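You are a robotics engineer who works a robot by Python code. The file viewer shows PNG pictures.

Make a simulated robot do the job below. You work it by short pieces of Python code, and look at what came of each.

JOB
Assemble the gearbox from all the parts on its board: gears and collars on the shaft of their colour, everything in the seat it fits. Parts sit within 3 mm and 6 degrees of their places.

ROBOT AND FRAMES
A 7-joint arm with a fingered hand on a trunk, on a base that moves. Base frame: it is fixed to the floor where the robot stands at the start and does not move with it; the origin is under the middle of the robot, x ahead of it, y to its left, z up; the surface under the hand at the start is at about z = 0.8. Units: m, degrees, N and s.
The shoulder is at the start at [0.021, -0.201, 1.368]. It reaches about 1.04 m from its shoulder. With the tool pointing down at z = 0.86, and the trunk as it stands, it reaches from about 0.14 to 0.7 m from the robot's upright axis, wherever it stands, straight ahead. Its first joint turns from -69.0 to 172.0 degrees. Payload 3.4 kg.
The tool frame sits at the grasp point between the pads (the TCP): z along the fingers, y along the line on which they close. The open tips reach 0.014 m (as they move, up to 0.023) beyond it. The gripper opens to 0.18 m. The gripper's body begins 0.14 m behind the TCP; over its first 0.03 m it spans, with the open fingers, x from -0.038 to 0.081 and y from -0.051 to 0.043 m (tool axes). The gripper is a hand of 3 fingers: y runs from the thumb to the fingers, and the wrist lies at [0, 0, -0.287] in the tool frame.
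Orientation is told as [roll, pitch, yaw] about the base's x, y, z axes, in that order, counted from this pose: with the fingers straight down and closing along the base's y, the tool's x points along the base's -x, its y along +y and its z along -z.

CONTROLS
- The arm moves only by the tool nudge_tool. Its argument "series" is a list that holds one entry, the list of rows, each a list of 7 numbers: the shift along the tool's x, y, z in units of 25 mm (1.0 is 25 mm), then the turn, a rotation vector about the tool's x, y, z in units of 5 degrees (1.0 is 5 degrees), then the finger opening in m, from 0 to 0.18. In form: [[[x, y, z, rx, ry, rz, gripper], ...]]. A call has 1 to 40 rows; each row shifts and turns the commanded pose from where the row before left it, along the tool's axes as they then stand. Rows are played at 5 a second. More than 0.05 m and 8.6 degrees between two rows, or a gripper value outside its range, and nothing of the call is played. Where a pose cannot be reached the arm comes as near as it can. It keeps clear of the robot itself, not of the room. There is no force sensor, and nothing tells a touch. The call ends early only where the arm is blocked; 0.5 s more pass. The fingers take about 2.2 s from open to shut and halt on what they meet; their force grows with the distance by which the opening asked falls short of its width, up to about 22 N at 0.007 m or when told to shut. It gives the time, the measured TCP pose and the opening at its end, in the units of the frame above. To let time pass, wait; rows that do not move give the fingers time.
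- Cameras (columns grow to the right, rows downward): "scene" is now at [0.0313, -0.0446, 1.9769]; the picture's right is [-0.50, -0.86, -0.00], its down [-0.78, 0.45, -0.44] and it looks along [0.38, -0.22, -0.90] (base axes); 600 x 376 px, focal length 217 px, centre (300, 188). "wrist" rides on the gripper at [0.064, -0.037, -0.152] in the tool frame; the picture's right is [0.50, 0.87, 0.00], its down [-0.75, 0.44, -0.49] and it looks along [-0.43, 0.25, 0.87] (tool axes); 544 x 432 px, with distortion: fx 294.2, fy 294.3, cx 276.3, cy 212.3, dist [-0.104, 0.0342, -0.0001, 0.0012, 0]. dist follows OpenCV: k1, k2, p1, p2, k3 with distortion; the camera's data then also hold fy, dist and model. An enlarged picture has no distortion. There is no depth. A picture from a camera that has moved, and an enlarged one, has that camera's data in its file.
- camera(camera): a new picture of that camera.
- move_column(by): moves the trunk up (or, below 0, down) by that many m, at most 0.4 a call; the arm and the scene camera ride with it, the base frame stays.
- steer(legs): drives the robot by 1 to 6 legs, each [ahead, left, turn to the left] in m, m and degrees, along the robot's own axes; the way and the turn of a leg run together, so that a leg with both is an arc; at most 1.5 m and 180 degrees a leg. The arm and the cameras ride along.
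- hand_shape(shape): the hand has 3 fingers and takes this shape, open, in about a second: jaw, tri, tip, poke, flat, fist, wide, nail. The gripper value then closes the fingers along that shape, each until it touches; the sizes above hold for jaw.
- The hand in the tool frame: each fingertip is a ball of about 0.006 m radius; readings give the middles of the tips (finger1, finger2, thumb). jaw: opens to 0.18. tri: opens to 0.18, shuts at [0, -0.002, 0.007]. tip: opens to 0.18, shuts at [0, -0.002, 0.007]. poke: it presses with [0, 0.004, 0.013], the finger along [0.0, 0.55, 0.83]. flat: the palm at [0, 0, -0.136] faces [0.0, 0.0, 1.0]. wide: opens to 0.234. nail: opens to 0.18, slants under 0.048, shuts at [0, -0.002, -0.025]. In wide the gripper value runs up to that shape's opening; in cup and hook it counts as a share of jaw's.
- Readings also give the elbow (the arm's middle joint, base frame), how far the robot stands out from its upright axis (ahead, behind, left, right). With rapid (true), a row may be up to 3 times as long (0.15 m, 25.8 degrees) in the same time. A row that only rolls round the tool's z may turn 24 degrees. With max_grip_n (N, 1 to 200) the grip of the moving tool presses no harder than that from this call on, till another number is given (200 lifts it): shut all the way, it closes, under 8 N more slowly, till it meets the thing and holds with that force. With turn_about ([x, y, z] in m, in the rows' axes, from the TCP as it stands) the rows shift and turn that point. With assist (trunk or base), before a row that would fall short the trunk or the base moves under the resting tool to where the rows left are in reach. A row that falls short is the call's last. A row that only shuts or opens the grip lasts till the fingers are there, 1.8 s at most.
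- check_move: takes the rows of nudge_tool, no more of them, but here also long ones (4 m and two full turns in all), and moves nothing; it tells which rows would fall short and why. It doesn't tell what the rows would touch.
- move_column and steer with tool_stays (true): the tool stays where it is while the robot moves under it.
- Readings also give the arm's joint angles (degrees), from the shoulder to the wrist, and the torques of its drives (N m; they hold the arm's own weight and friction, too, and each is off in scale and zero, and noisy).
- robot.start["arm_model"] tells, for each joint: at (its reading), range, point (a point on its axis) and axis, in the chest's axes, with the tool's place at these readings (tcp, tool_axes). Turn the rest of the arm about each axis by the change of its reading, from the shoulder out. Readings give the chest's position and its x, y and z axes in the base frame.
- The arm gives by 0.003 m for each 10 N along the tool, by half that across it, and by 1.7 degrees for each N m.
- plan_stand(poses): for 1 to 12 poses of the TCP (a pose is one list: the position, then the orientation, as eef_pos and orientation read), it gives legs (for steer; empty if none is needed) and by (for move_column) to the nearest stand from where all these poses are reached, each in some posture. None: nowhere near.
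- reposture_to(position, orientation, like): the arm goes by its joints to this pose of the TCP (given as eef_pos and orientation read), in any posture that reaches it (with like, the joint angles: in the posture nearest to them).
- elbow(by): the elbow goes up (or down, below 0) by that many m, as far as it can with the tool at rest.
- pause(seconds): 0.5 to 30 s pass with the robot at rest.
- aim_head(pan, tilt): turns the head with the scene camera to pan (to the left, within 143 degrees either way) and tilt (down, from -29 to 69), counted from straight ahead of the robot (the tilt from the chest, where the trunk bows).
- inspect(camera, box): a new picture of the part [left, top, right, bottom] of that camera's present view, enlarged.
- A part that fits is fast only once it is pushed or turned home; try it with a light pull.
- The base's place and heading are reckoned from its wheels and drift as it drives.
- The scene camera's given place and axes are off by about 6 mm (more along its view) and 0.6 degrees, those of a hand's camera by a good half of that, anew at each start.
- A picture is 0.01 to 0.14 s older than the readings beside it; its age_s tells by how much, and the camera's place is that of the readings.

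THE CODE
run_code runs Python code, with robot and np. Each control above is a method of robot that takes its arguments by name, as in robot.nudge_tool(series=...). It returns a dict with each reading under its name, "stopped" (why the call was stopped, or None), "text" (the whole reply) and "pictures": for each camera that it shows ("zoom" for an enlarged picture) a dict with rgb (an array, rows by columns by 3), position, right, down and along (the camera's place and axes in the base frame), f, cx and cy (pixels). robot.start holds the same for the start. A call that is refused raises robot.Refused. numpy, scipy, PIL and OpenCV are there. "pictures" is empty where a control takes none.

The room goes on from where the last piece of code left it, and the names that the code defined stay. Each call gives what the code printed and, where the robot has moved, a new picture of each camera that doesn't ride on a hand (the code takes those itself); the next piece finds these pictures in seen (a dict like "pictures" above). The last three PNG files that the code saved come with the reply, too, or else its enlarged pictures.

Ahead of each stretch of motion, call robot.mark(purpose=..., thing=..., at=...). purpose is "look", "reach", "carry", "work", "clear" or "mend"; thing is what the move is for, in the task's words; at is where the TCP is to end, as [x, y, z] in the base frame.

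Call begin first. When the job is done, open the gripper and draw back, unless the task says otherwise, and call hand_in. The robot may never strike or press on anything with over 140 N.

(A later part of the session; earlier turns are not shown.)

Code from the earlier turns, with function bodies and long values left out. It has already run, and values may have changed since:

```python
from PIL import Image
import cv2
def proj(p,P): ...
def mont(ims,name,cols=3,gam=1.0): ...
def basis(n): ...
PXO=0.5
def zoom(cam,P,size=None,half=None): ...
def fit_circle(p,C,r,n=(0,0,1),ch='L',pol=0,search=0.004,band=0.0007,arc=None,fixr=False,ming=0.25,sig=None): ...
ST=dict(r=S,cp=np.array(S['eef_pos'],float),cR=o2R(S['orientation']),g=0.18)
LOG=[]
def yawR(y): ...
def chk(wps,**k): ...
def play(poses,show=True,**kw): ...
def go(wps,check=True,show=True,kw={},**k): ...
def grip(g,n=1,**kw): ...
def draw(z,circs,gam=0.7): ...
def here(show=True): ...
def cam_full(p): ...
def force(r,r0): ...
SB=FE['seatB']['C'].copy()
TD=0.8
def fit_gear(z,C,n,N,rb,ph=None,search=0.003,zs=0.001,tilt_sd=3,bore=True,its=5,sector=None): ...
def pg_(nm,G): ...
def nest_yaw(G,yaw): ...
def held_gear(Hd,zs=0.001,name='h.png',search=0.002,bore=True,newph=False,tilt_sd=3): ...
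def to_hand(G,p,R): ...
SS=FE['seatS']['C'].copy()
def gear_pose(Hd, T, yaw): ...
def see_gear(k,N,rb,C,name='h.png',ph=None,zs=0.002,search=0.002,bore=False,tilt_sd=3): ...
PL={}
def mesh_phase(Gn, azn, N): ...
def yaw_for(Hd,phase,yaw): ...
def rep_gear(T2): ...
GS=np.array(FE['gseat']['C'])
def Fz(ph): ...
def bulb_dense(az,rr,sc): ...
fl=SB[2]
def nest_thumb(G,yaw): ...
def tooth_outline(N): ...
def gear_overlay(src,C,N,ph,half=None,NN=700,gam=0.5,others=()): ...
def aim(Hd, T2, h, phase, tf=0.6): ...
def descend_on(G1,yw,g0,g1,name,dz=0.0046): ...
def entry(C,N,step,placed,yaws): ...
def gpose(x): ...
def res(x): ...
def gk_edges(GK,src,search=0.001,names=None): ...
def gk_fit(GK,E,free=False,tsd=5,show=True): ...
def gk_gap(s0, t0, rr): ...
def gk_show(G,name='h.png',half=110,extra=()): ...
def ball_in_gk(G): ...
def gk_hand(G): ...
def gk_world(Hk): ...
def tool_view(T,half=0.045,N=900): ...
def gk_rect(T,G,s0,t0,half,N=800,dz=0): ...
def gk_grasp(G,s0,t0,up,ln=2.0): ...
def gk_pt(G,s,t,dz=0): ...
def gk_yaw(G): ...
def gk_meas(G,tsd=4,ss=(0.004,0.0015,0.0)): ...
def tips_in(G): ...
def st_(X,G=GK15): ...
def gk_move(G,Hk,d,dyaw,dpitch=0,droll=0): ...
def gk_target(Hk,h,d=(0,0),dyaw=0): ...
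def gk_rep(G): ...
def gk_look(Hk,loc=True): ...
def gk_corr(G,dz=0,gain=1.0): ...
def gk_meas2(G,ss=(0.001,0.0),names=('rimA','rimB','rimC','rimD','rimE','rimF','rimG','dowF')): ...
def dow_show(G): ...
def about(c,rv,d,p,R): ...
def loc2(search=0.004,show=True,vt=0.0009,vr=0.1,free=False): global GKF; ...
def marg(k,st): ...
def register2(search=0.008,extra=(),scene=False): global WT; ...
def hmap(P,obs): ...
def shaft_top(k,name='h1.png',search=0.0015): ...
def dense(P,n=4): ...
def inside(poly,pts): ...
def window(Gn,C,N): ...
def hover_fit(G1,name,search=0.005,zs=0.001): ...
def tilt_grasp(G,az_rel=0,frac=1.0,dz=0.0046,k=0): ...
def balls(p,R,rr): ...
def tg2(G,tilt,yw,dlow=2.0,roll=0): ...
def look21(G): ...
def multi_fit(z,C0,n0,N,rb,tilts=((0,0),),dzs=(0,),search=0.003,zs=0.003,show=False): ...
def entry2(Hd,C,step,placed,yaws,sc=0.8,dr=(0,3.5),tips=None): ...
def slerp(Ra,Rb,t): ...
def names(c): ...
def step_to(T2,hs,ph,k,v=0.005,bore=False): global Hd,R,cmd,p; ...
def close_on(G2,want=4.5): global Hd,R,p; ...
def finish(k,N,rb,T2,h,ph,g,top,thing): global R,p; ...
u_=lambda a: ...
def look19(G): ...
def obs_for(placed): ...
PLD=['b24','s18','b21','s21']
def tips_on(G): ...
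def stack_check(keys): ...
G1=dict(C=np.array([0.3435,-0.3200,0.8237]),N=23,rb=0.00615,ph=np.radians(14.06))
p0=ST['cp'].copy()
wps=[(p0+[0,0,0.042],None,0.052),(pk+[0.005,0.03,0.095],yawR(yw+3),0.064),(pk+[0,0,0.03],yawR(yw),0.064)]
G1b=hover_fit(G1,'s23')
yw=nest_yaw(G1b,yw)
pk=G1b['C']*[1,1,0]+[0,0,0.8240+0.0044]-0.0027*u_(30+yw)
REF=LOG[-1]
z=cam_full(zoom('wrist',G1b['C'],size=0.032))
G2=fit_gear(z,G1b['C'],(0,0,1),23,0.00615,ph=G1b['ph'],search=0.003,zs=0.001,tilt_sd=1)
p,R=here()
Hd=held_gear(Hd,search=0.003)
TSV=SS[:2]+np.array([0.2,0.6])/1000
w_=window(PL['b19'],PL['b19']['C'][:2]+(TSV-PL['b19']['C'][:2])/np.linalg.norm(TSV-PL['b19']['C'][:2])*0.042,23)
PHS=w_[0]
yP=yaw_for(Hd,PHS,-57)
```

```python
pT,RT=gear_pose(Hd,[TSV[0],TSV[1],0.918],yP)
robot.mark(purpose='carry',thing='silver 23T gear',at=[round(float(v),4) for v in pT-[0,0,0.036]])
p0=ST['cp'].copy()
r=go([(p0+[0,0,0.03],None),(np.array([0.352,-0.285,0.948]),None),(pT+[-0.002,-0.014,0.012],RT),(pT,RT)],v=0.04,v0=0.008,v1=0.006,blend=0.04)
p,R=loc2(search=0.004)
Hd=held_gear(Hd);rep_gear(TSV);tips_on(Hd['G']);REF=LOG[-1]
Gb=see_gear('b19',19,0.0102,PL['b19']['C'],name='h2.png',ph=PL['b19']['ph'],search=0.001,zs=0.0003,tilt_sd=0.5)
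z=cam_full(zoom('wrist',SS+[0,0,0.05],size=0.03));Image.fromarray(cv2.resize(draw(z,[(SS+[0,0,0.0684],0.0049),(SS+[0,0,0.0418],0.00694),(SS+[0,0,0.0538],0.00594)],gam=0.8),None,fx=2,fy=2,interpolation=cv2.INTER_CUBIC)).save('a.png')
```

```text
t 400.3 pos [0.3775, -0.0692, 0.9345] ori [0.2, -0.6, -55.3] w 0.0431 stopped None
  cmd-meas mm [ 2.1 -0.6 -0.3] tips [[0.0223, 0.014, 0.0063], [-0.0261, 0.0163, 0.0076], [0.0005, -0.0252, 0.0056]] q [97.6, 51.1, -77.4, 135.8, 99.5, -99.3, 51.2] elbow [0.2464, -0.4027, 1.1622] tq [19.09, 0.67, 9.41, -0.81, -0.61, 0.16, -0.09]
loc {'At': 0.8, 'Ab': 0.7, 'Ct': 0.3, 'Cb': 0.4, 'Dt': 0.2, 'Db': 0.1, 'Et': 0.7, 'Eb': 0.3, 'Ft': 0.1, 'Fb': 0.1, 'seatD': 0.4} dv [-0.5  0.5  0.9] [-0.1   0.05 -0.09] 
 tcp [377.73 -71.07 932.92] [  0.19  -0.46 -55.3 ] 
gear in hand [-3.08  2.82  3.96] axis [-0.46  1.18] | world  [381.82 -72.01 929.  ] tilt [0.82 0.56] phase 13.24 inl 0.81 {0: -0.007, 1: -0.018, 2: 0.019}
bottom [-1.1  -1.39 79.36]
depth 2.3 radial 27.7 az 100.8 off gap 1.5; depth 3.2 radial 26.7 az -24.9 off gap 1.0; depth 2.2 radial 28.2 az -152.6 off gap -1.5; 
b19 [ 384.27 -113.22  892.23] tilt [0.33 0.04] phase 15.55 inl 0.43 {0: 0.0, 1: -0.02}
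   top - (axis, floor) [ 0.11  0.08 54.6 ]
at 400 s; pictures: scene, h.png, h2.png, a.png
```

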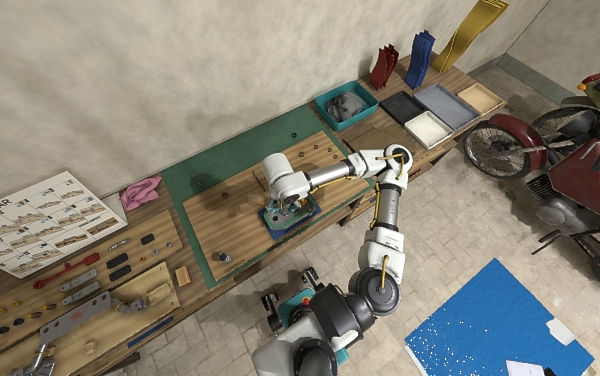

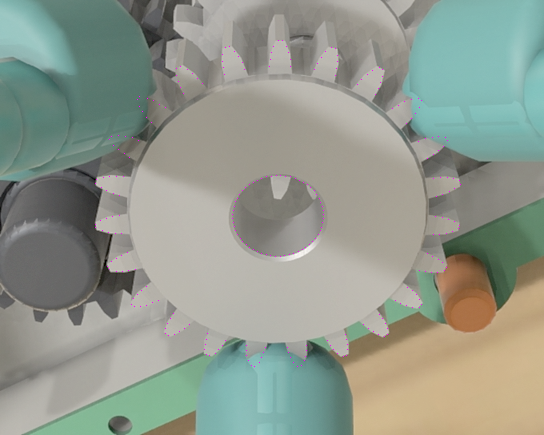

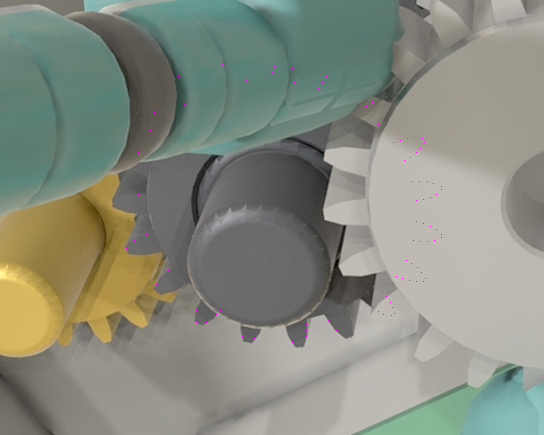

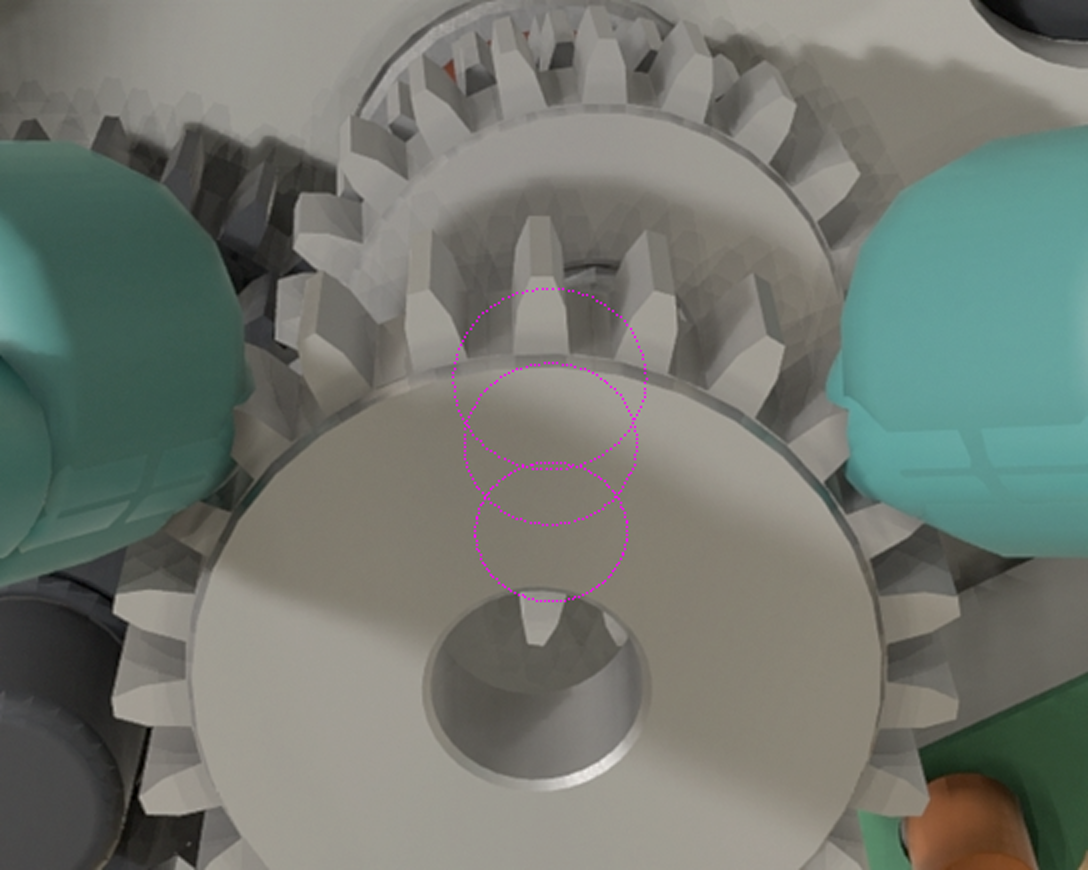

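```python
C=SS+[0.0005,0.003,0.0428];z=cam_full(zoom('wrist',C,size=0.03))
G=multi_fit(z,C,(0,0.05,1),21,0.00715,tilts=[(0,0),(2,2),(-2,2)],search=0.003,zs=0.001);pg_('s21',G);print(np.round((G['C']-SS)*1000,2));S21t=G
zs_=cam_full(zoom('scene',[0.383,-0.085,0.875],half=25));Image.fromarray(cv2.resize(draw(zs_,[(SB+[0,0,0.0696],0.0083),(SS+[0,0,0.0684],0.0049)],gam=0.6),None,fx=2,fy=2,interpolation=cv2.INTER_CUBIC)).save('b.png')
Image.fromarray(cv2.resize(G['im'],None,fx=2,fy=2,interpolation=cv2.INTER_CUBIC)).save('h.png')
for b_,s_,Nb,Ns in (('b21',None,21,21),):
    print('mesh phase for s21 from b21 8.34:',mesh_phase(dict(N=21,ph=np.radians(8.34)),92.5,21),' s18 from b24 10.72:',mesh_phase(dict(N=24,ph=np.radians(10.72)),92.5,18),' s15 from b27 3.92',mesh_phase(dict(N=27,ph=np.radians(3.92)),92.5,15))
```

```text
s21 [382.23 -67.68 880.57] tilt [-0.45  3.63] phase 15.63 inl 0.43 {0: -0.012, 1: -0.021, 2: -0.018}
[-0.33  3.65 42.93]
mesh phase for s21 from b21 8.34: 5.23142857142858  s18 from b24 10.72: 11.54000000000002  s15 from b27 3.92 11.94399999999996
at 400 s; pictures: b.png, h.png
```

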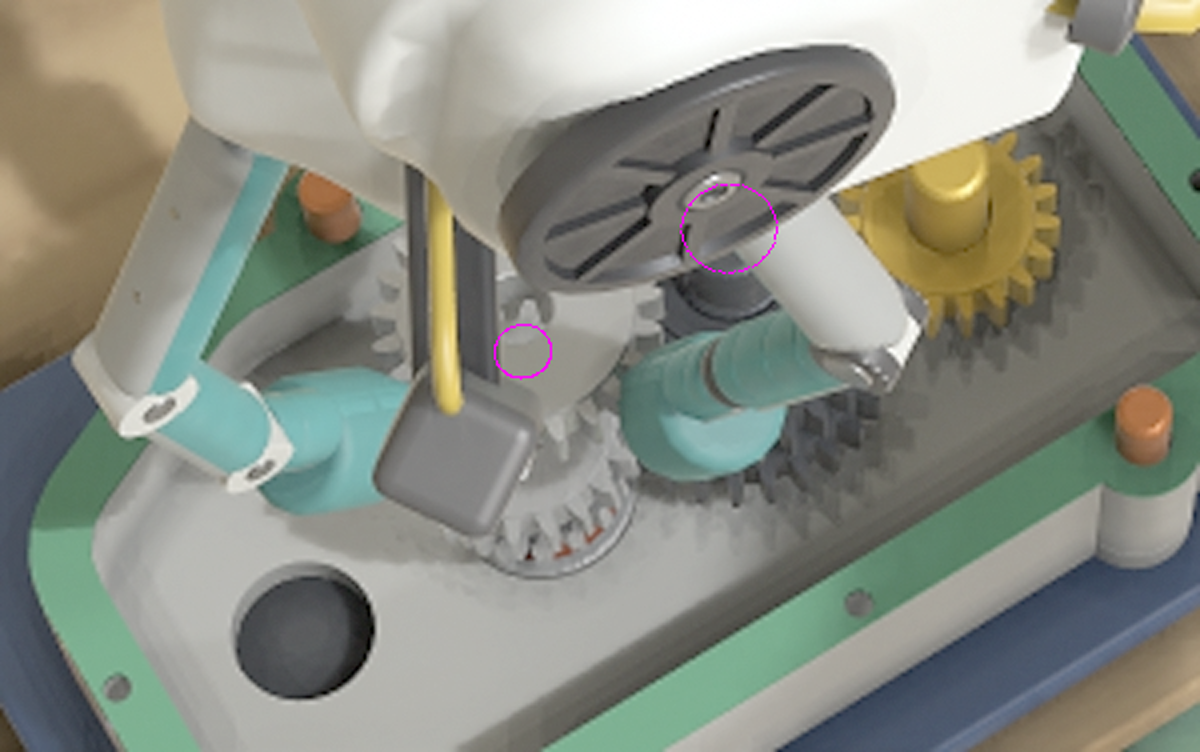

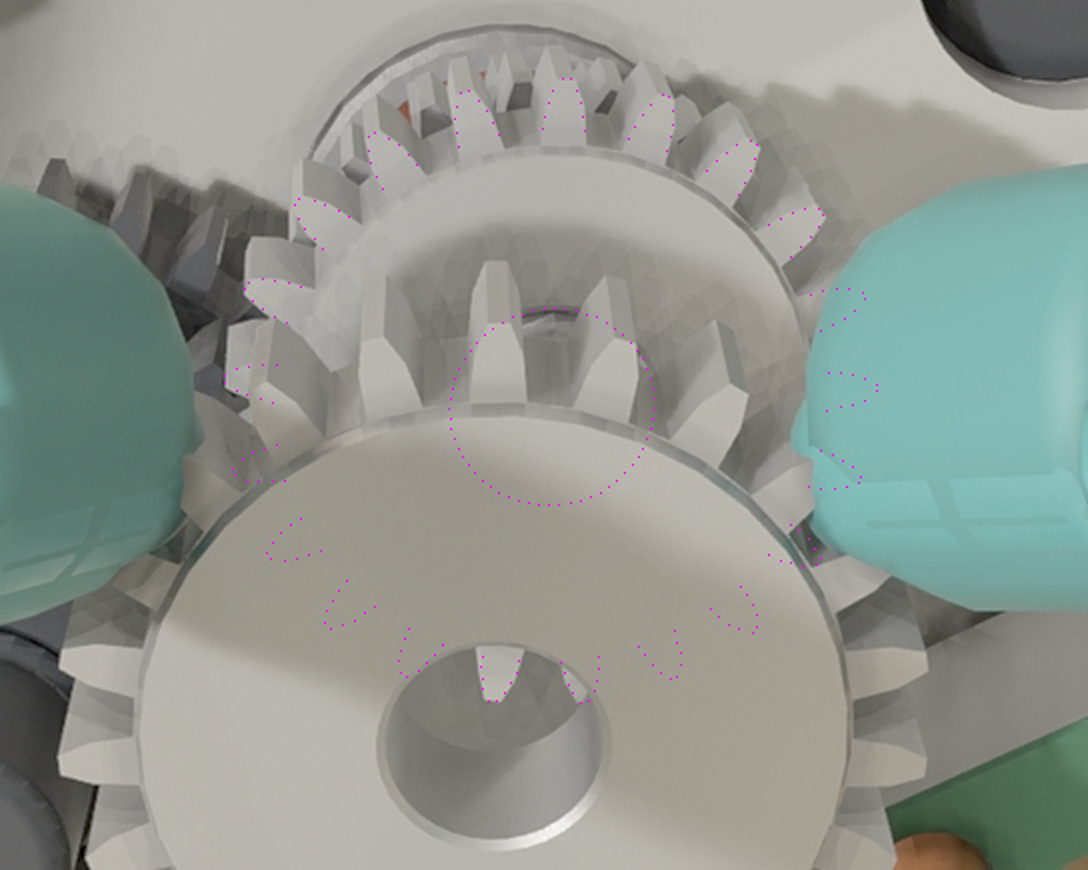

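```python
robot.mark(purpose='mend',thing='silver shaft',at=[0.379,-0.065,0.912])
T3=SS[:2]+np.array([-0.5,5.5])/1000
A=[aim(Hd,T3,77,PHS),aim(Hd,T3,72.3,PHS)]
r=go(A,v=0.005,v0=0.003,v1=0.003,blend=0.002,show=False);print(force(LOG[-1],REF));REF=LOG[-1]
p,R=loc2(search=0.002,show=False);Hd=held_gear(Hd);rep_gear(T3)
Ct=np.array([T3[0],T3[1],fl+0.0684]);z=cam_full(zoom('wrist',Ct,size=0.014))
dv=Ct-z['position'];az=np.degrees(np.arctan2(dv[1],dv[0]))
f=fit_circle(z,Ct,0.00492,arc=[az-55,az+55],search=0.0015,band=0.0004,fixr=True);print('top - T3',np.round((f['C']-Ct)*1000,2),f['frac'])
Image.fromarray(cv2.resize(draw(z,[(f['C'],0.00492)],gam=0.9),None,fx=2,fy=2,interpolation=cv2.INTER_CUBIC)).save('h1.png')
```

```text
[-0.4  0.   1.2]
gear in hand [-3.09  2.67  3.97] axis [-0.44  0.99] | world  [381.96 -65.81 921.99] tilt [0.04 0.1 ] phase 13.65 inl 0.79 {0: -0.003, 1: -0.01, 2: 0.016}
bottom [-1.000e-01  1.000e-02  7.235e+01]
top - T3 [-0.19 -0.96  0.  ] 0.7636363636363637
at 401 s; pictures: scene, h.png, h1.png
```

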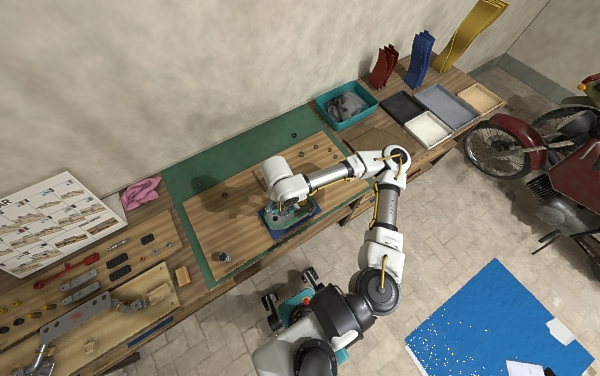

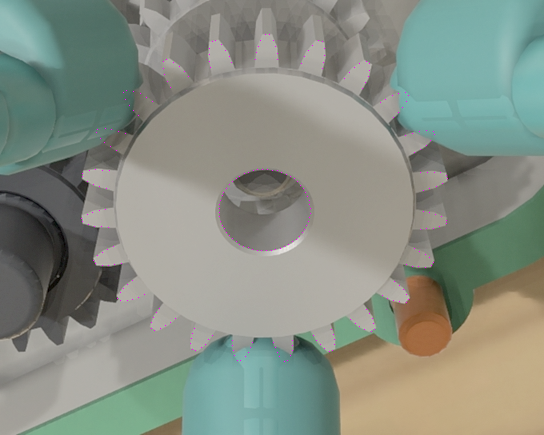

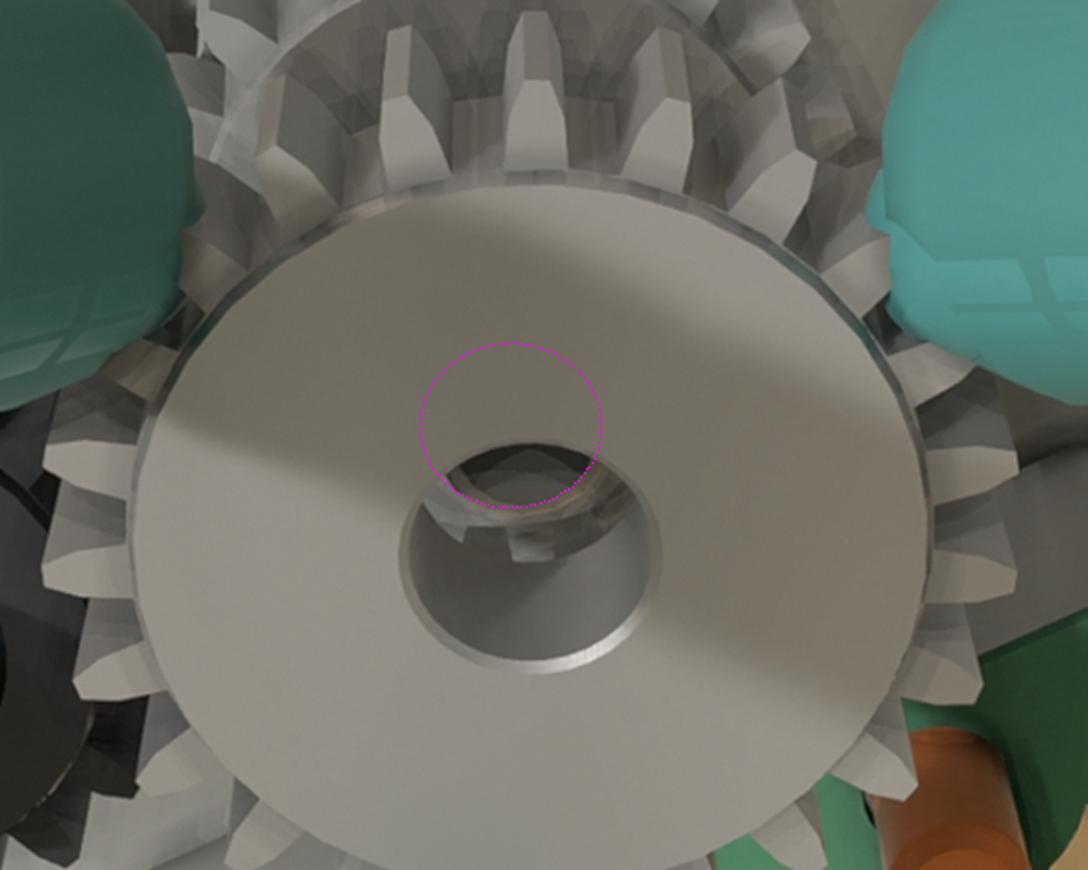

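```python
T4=SS[:2]+np.array([-0.45,5.1])/1000
A=[aim(Hd,T3,68,PHS),aim(Hd,T4,60,PHS)]
r=go(A,v=0.004,v0=0.003,v1=0.003,blend=0.002,show=False);print(force(LOG[-1],REF))
p,R=loc2(search=0.002,show=False);Hd=held_gear(Hd);rep_gear(SS)
def silver_state(hint):
    Ct=np.array([SS[0]+hint[0]/1000,SS[1]+hint[1]/1000,fl+0.0684]);z=cam_full(zoom('wrist',Ct,size=0.014));dv=Ct-z['position'];az=np.degrees(np.arctan2(dv[1],dv[0]))
    f=fit_circle(z,Ct,0.00492,arc=[az-85,az+85],search=0.002,band=0.0004,fixr=True);print('silver top - SS',np.round((f['C']-SS)[:2]*1000,2),round(f['frac'],2));im1=draw(z,[(f['C'],0.00492)],gam=0.9)
    o=(f['C']-SS)[:2];n=np.array([o[0]/0.078,o[1]/0.078,1]);C=SS+[o[0]*0.66,o[1]*0.66,0.0428];z=cam_full(zoom('wrist',C,size=0.03))
    G=fit_gear(z,C,n,21,0.00715,search=0.0008,zs=0.0005,tilt_sd=0.5,bore=False);pg_('s21',G);print('   ',np.round((G['C']-SS)*1000,2))
    Gb=see_gear('b19',19,0.0102,PL['b19']['C'],name='h2.png',ph=PL['b19']['ph'],search=0.002,zs=0.0003,tilt_sd=0.5)
    mont([im1,G['im']],'a.png',cols=2);return G,Gb
G,Gb=silver_state((-0.5,5.5))
```

```text
[ 0.3 -0.6 -0.2]
gear in hand [-2.78  2.5   3.85] axis [-0.18  0.68] | world  [381.61 -65.11 909.12] tilt [-0.36  0.2 ] phase 14.31 inl 0.83 {0: -0.003, 1: -0.021, 2: 0.019}
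bottom [-0.87  6.18 59.48]
silver top - SS [-0.29  5.16] 0.89
s21 [381.93 -67.42 880.36] tilt [-0.25  4.02] phase 5.88 inl 0.39 {0: 0.001, 1: -0.002}
    [-0.63  3.92 42.72]
b19 [ 384.2  -113.22  892.16] tilt [ 0.27 -0.  ] phase 15.84 inl 0.73 {0: -0.007, 1: -0.02}
   top - (axis, floor) [4.000e-02 8.000e-02 5.452e+01]
at 403 s; pictures: scene, h.png, h2.png, a.png
```

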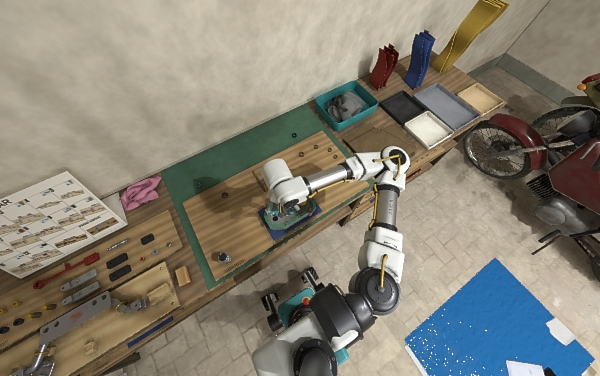

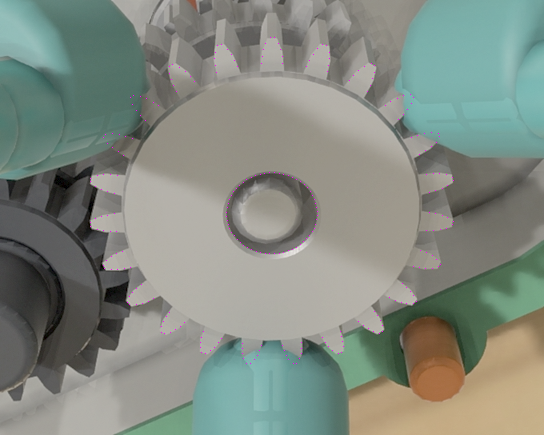

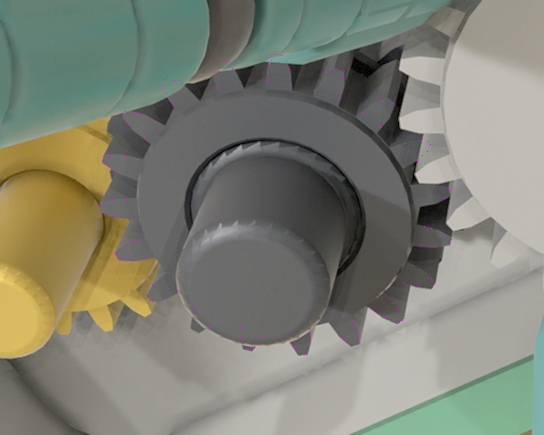

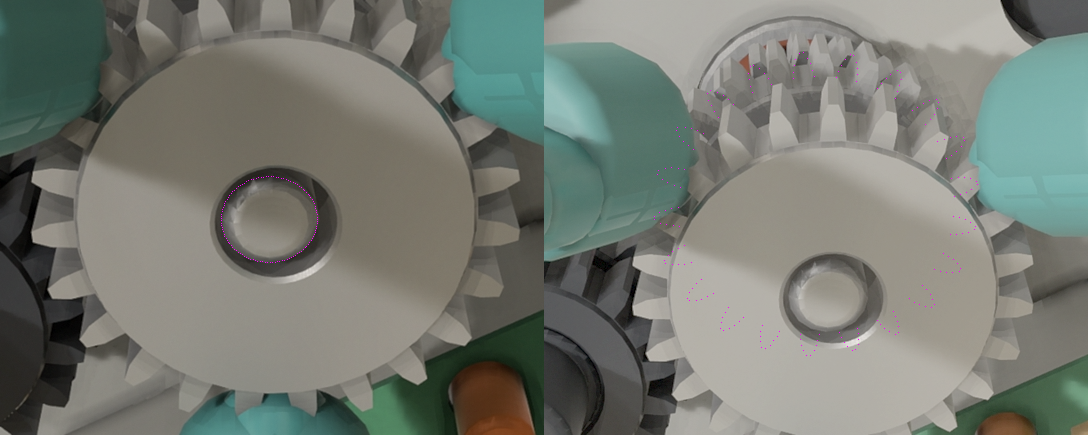

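```python
def at_(x,y,h=59.5): return aim(Hd,SS[:2]+np.array([x,y])/1000,h,PHS)
REF=LOG[-1]
r=play([(*at_(*q_),0.0) for q_ in [(1.2,6.2),(3.2,6.0),(3.4,4.3),(3.4,2.6),(3.2,1.2)]],show=False);print(force(LOG[-1],REF))
cmd=(ST['cp'].copy(),ST['cR'].copy())
p,R=loc2(search=0.002,show=False);Hd=held_gear(Hd);rep_gear(SS)
G,Gb=silver_state((2,2.3))
```

```text
[-0.   3.2 -1. ]
gear in hand [-2.48  2.97  3.98] axis [-0.05  0.71] | world  [386.06 -67.81 909.75] tilt [-0.42  0.23] phase 14.64 inl 0.82 {0: -0.006, 1: -0.015, 2: 0.02}
bottom [ 3.6   3.48 60.12]
silver top - SS [3.07 3.71] 0.53
s21 [383.7  -68.62 880.53] tilt [2.   2.87] phase 1.05 inl 0.3 {0: -0.009, 1: 0.032}
    [ 1.15  2.72 42.89]
b19 [ 384.2  -113.57  892.21] tilt [ 0.14 -0.24] phase 15.84 inl 0.54 {0: 0.011, 1: -0.019}
   top - (axis, floor) [ 4.000e-02 -2.700e-01  5.457e+01]
at 404 s; pictures: scene, h.png, h2.png, a.png
```

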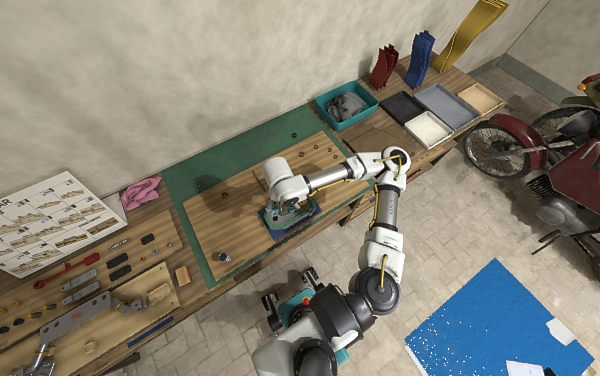

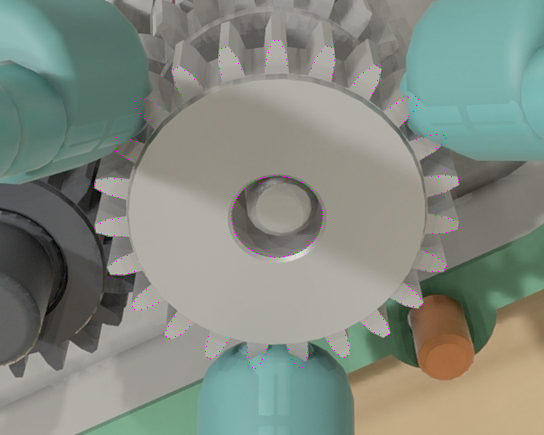

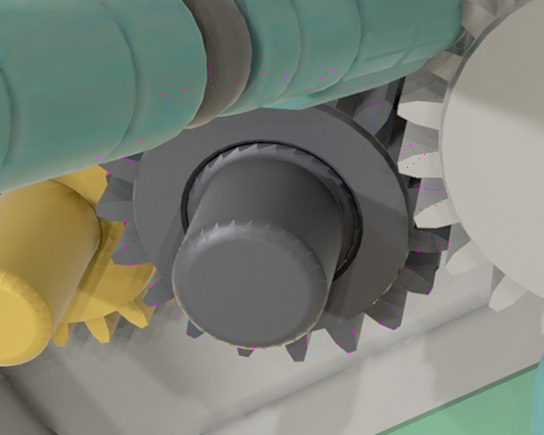

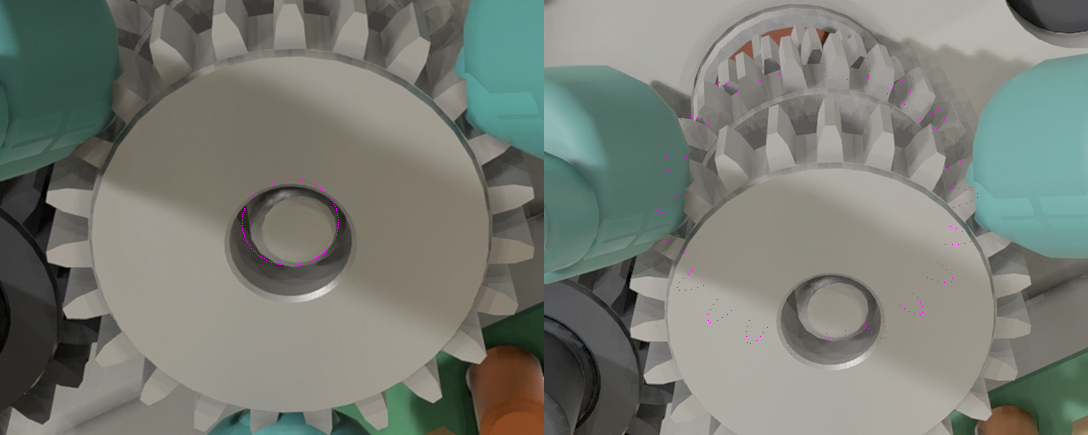

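```python
def stack_draw(z,gs,gam=0.75,k=2):
    im=cv2.resize((255*(z['rgb']/255.)**gam).astype(np.uint8),None,fx=k,fy=k,interpolation=cv2.INTER_CUBIC)
    for (C,n,N,ph,col) in gs:
        a,b,n=basis(n);O=tooth_outline(N)@Fz(np.radians(ph))[:2,:2].T;X=np.array(C)-n*TD/1000+O[:,:1]*a+O[:,1:]*b
        uv=(proj(z,X)-PXO+0.5)*k-0.5;cv2.polylines(im,[np.round(uv).astype(np.int32)],True,col,1,cv2.LINE_AA)
    return im
def sil_axis(top):
    n=np.array([top[0]/76.,top[1]/76.,1]);n/=np.linalg.norm(n);return (lambda h:SS+[0,0,-0.0076]+n*(h+7.6)/1000+[0,0,0.0002]),n
ax_,nS=sil_axis((3.3,4.4))
z=cam_full(zoom('wrist',SS+[-0.014,0.006,0.032],half=46))
Image.fromarray(stack_draw(z,[],k=2)).save('a.png')
Image.fromarray(stack_draw(z,[(ax_(42.7),nS,21,15.6,(255,0,255)),(ax_(30.8),nS,18,4,(0,255,255))],k=2)).save('b.png')
z2=cam_full(zoom('wrist',(SS+SB)/2+[0,0.002,0.04],half=46));Image.fromarray(stack_draw(z2,[],gam=0.55)).save('h.png')
```

```text
at 404 s; pictures: a.png, b.png, h.png
```

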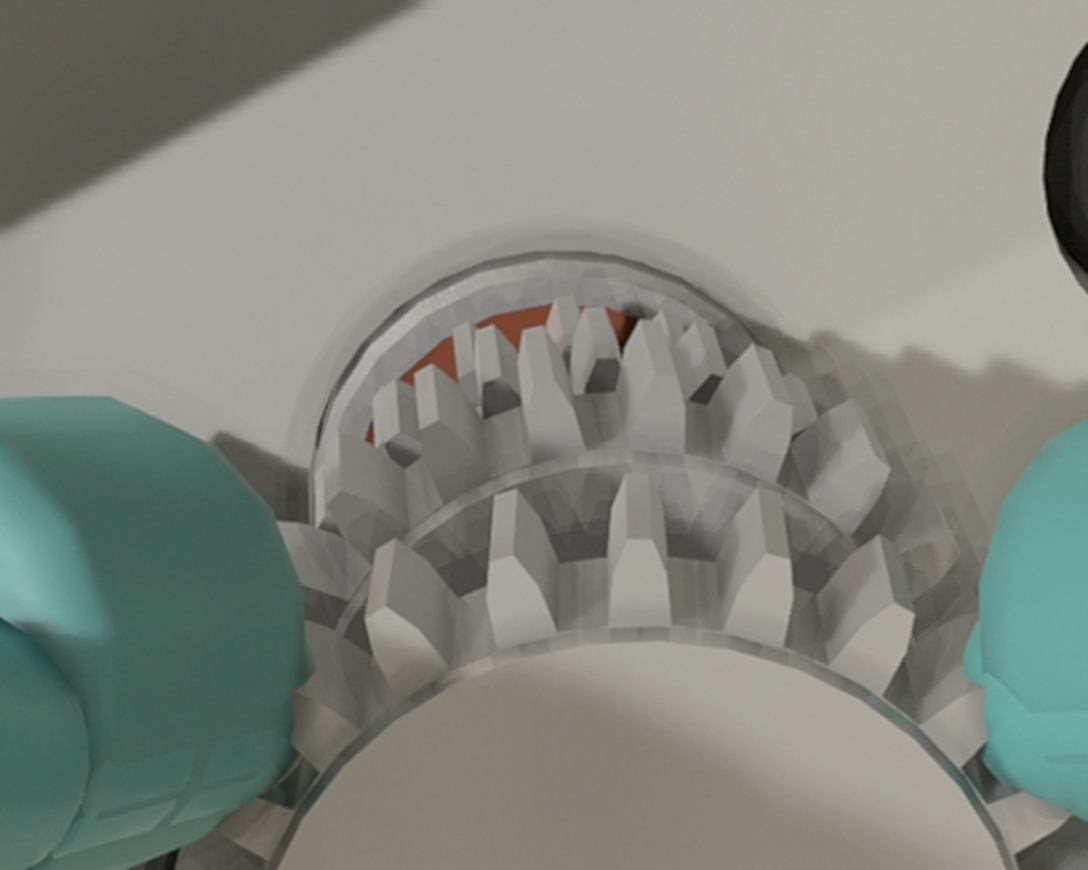

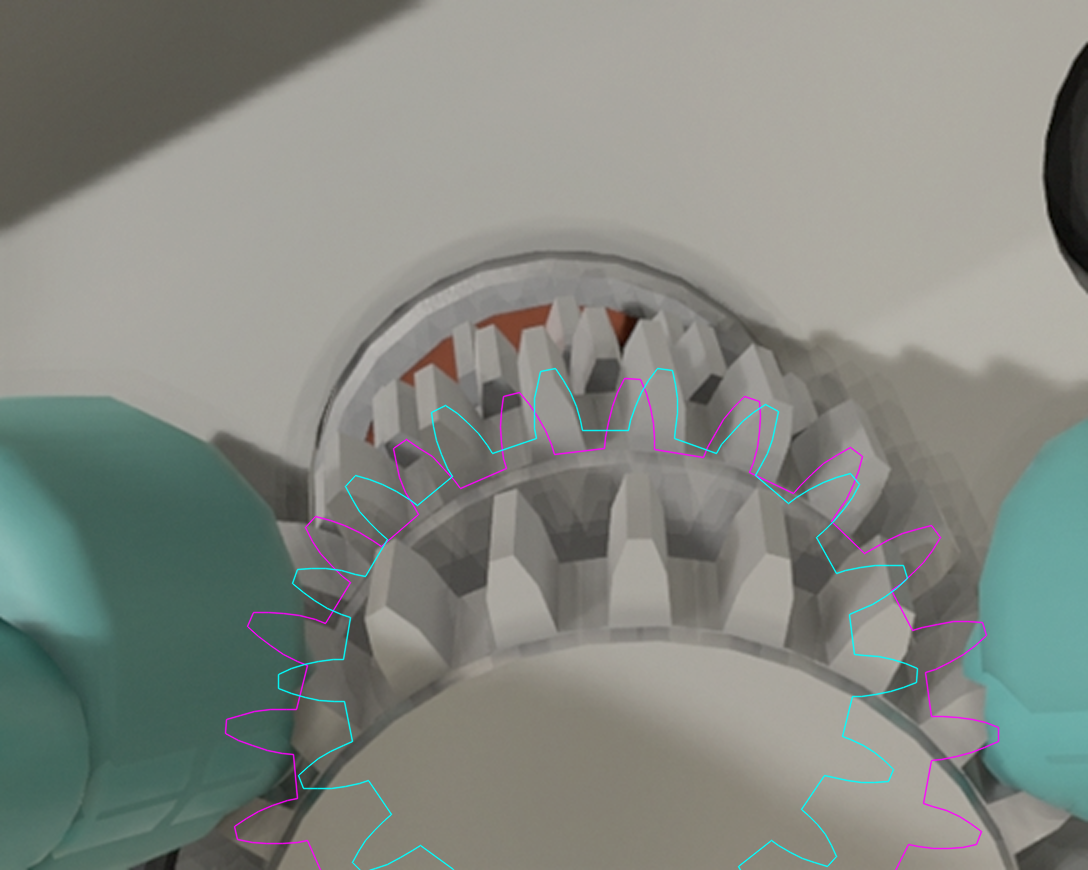

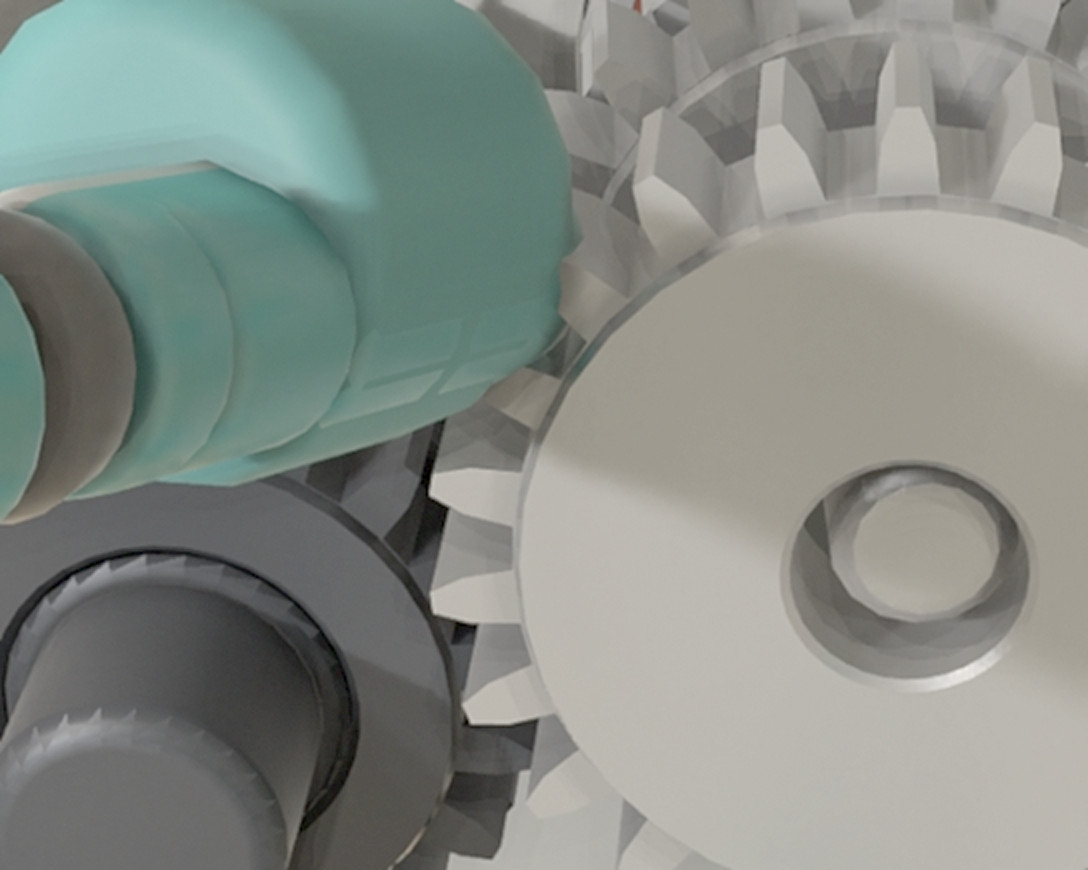

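```python
r=play([(*at_(*q_),0.0) for q_ in [(3.4,5.2),(2.8,7.0),(0.5,7.3),(-2.2,6.9),(-4.2,5.9)]],show=False);print(force(LOG[-1],REF))
cmd=(ST['cp'].copy(),ST['cR'].copy())
p,R=loc2(search=0.002,show=False);Hd=held_gear(Hd);d=rep_gear(SS)
def top_silver(hint):
    Ct=np.array([SS[0]+hint[0]/1000,SS[1]+hint[1]/1000,fl+0.0684]);z=cam_full(zoom('wrist',Ct,size=0.012));dv=Ct-z['position'];az=np.degrees(np.arctan2(dv[1],dv[0]))
    f=fit_circle(z,Ct,0.00492,arc=[az-80,az+80],search=0.0012,band=0.0004,fixr=True);o=(f['C']-SS)[:2]*1000;print('silver top - SS',np.round(o,2),round(f['frac'],2))
    Image.fromarray(cv2.resize(draw(z,[(f['C'],0.00492)],gam=0.9)[100:330,150:400],None,fx=3,fy=3,interpolation=cv2.INTER_CUBIC)).save('h1.png');return o
top=top_silver(d[:2]+[0.9,-0.5])
def sil_axis(top):
    foot=np.array(top)*0.2;n=np.array([(top[0]-foot[0])/68.4,(top[1]-foot[1])/68.4,1]);n/=np.linalg.norm(n);return (lambda h:SS+[foot[0]/1000,foot[1]/1000,0.0002]+n*h/1000),n
ax_,nS=sil_axis(top)
z=cam_full(zoom('wrist',SS+[-0.016,0.006,0.032],half=46));ZS=z
Image.fromarray(stack_draw(z,[(ax_(42.7),nS,21,11.5,(255,0,255)),(ax_(30.8),nS,18,16.2,(0,255,255))],k=3)[400:1150,350:1400]).save('b.png')
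```

```text
[ 0.9  0.3 -0.8]
gear in hand [-2.85  2.83  4.05] axis [-0.08  0.6 ] | world  [378.7  -67.54 908.4 ] tilt [-0.06 -0.14] phase 13.1 inl 0.8 {0: -0.009, 1: -0.02, 2: 0.02}
bottom [-3.84  3.82 58.77]
silver top - SS [-1.58  3.2 ] 0.64
at 405 s; pictures: scene, h.png, h1.png, b.png
```

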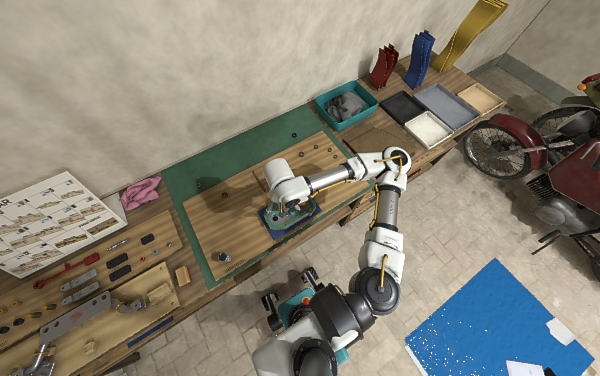

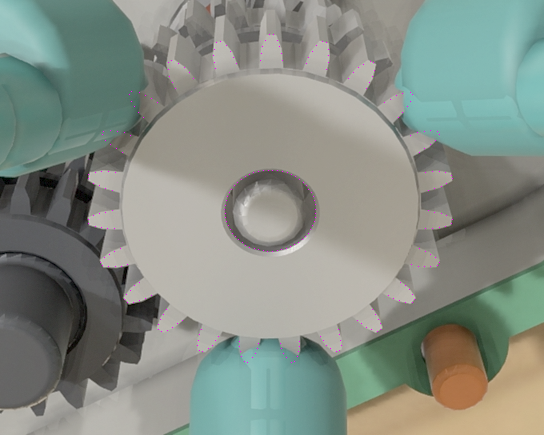

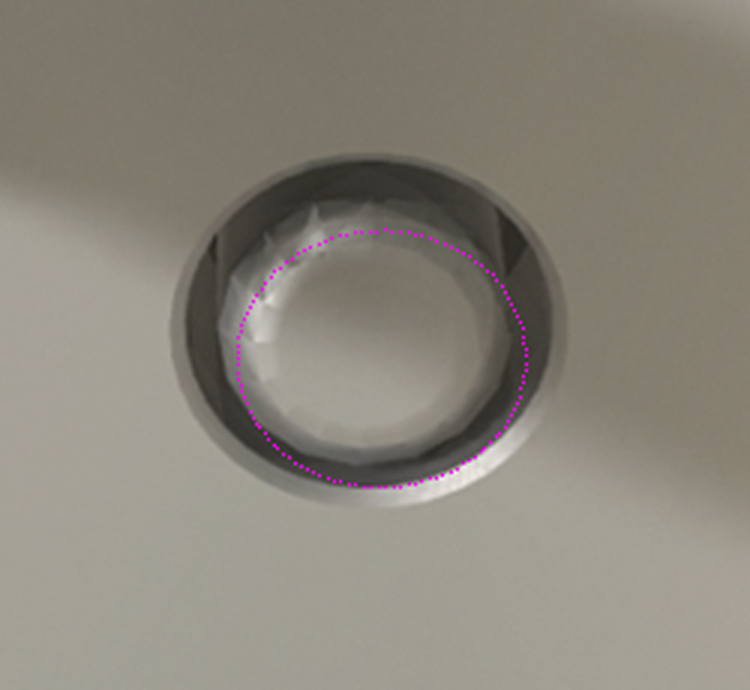

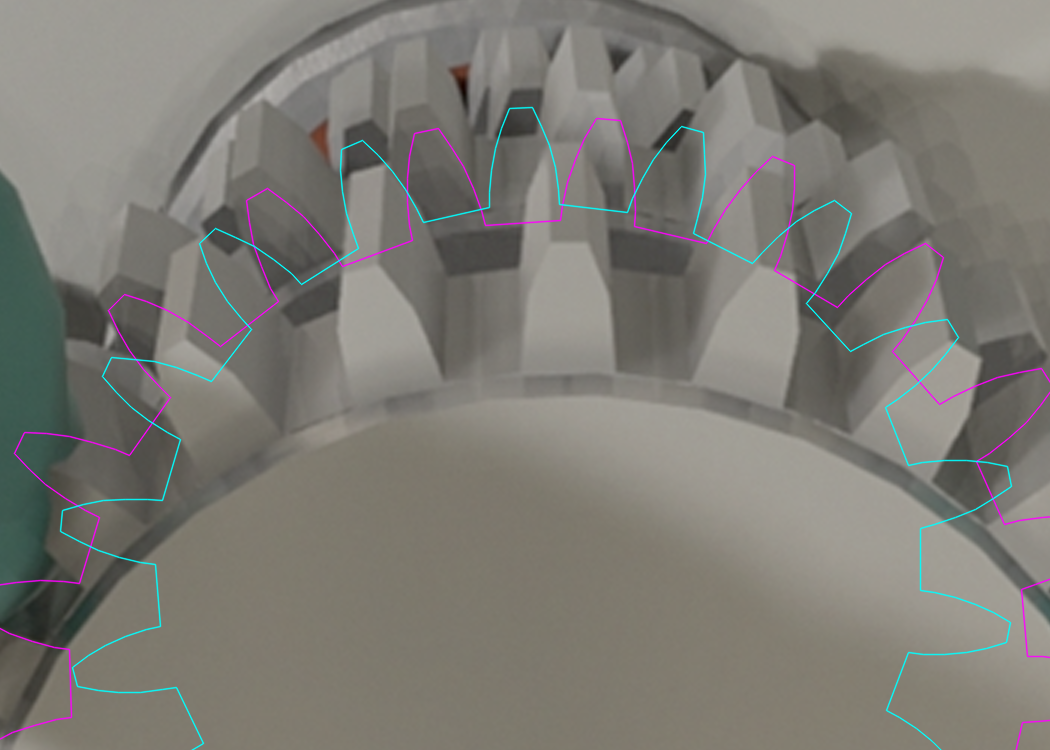

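```python
r=play([(*at_(*q_),0.0) for q_ in [(-3.5,2.0),(-2.8,0.3),(-1.5,-0.8)]],show=False);print(force(LOG[-1],REF))
cmd=(ST['cp'].copy(),ST['cR'].copy())
p,R=loc2(search=0.002,show=False);Hd=held_gear(Hd);d=rep_gear(SS)
top=top_silver(d[:2]+[0,0.7])
Gb=see_gear('b19',19,0.0102,PL['b19']['C'],name='h2.png',ph=PL['b19']['ph'],search=0.002,zs=0.0003,tilt_sd=0.5)
```

```text
[0.2 1.  0.4]
gear in hand [-2.81  2.85  3.99] axis [-0.16  0.54] | world  [380.54 -72.09 908.71] tilt [-0.04 -0.36] phase 13.6 inl 0.8 {0: -0.007, 1: -0.018, 2: -0.0}
bottom [-2.01 -0.68 59.07]
silver top - SS [-1.37 -0.35] 0.62
b19 [ 384.23 -113.3   892.19] tilt [0.1  0.01] phase 15.74 inl 0.57 {0: -0.001, 1: -0.025}
   top - (axis, floor) [ 0.07  0.   54.55]
at 406 s; pictures: scene, h.png, h1.png, h2.png
```

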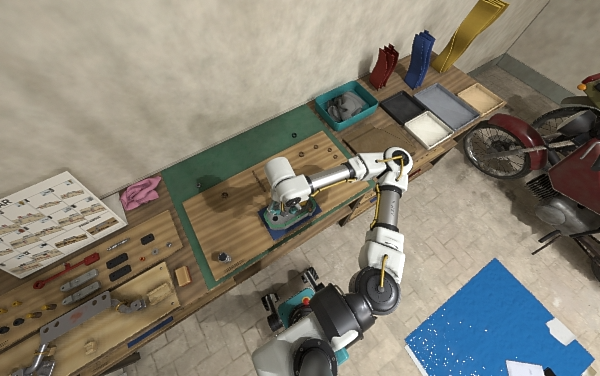

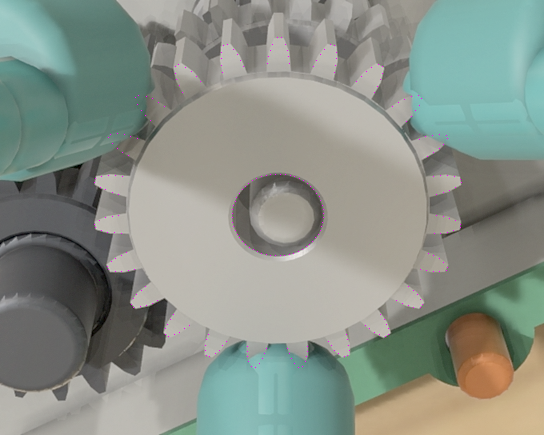

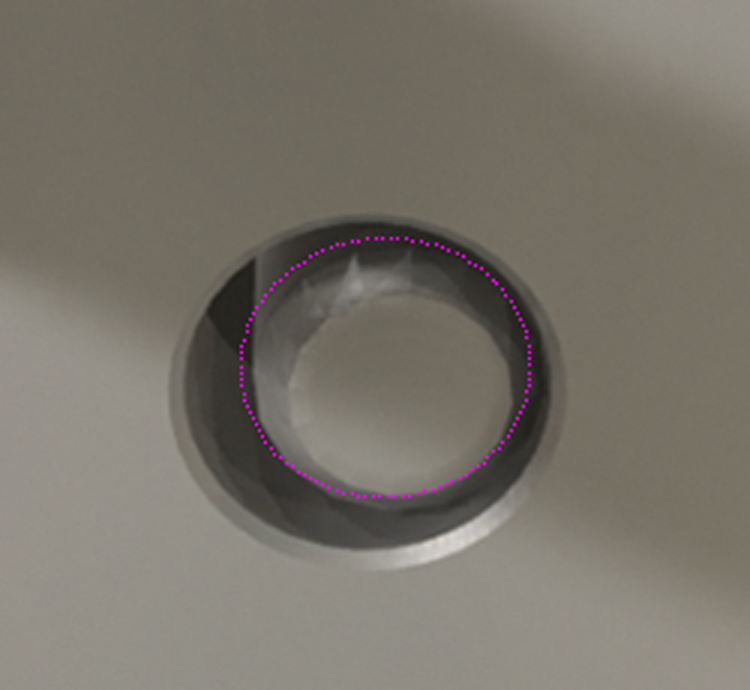

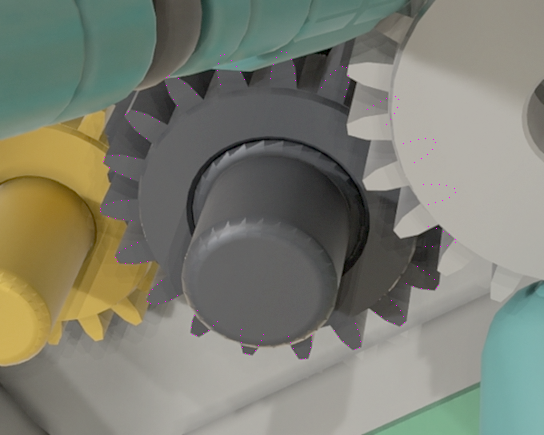

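```python
robot.mark(purpose='carry',thing='silver 23T gear',at=[0.379,-0.07,0.898])
r=play([(*at_(*q_),0.0) for q_ in [(-0.6,-0.2,58.4),(0.3,0.2,57)]],show=False);print(force(LOG[-1],REF))
cmd=(ST['cp'].copy(),ST['cR'].copy())
p,R=loc2(search=0.002,show=False);Hd=held_gear(Hd);d=rep_gear(SS)
top=top_silver([0,0.2])
Gb=see_gear('b19',19,0.0102,PL['b19']['C'],name='h2.png',ph=PL['b19']['ph'],search=0.002,zs=0.0003,tilt_sd=0.5)
T5=SS[:2]+top*0.85/1000;print(window(Gb,Gb['C'][:2]+(T5-Gb['C'][:2])/np.linalg.norm(T5-Gb['C'][:2])*0.042,23))
```

```text
[-0.   0.8 -0.1]
gear in hand [-3.    2.79  4.01] axis [-0.21  0.58] | world  [381.64 -71.38 906.98] tilt [0.4 0. ] phase 13.55 inl 0.77 {0: -0.007, 1: -0.019, 2: 0.06}
bottom [-1.000e+00 -4.000e-02  5.734e+01]
silver top - SS [-0.14  0.13] 1.0
b19 [ 384.22 -113.33  892.21] tilt [0.05 0.01] phase 15.74 inl 0.59 {0: 0.007, 1: -0.022}
   top - (axis, floor) [ 7.000e-02 -3.000e-02  5.457e+01]
(np.float64(14.92), (np.float64(-2.0), np.float64(2.0)), np.float64(42.0))
at 407 s; pictures: scene, h.png, h1.png, h2.png
```

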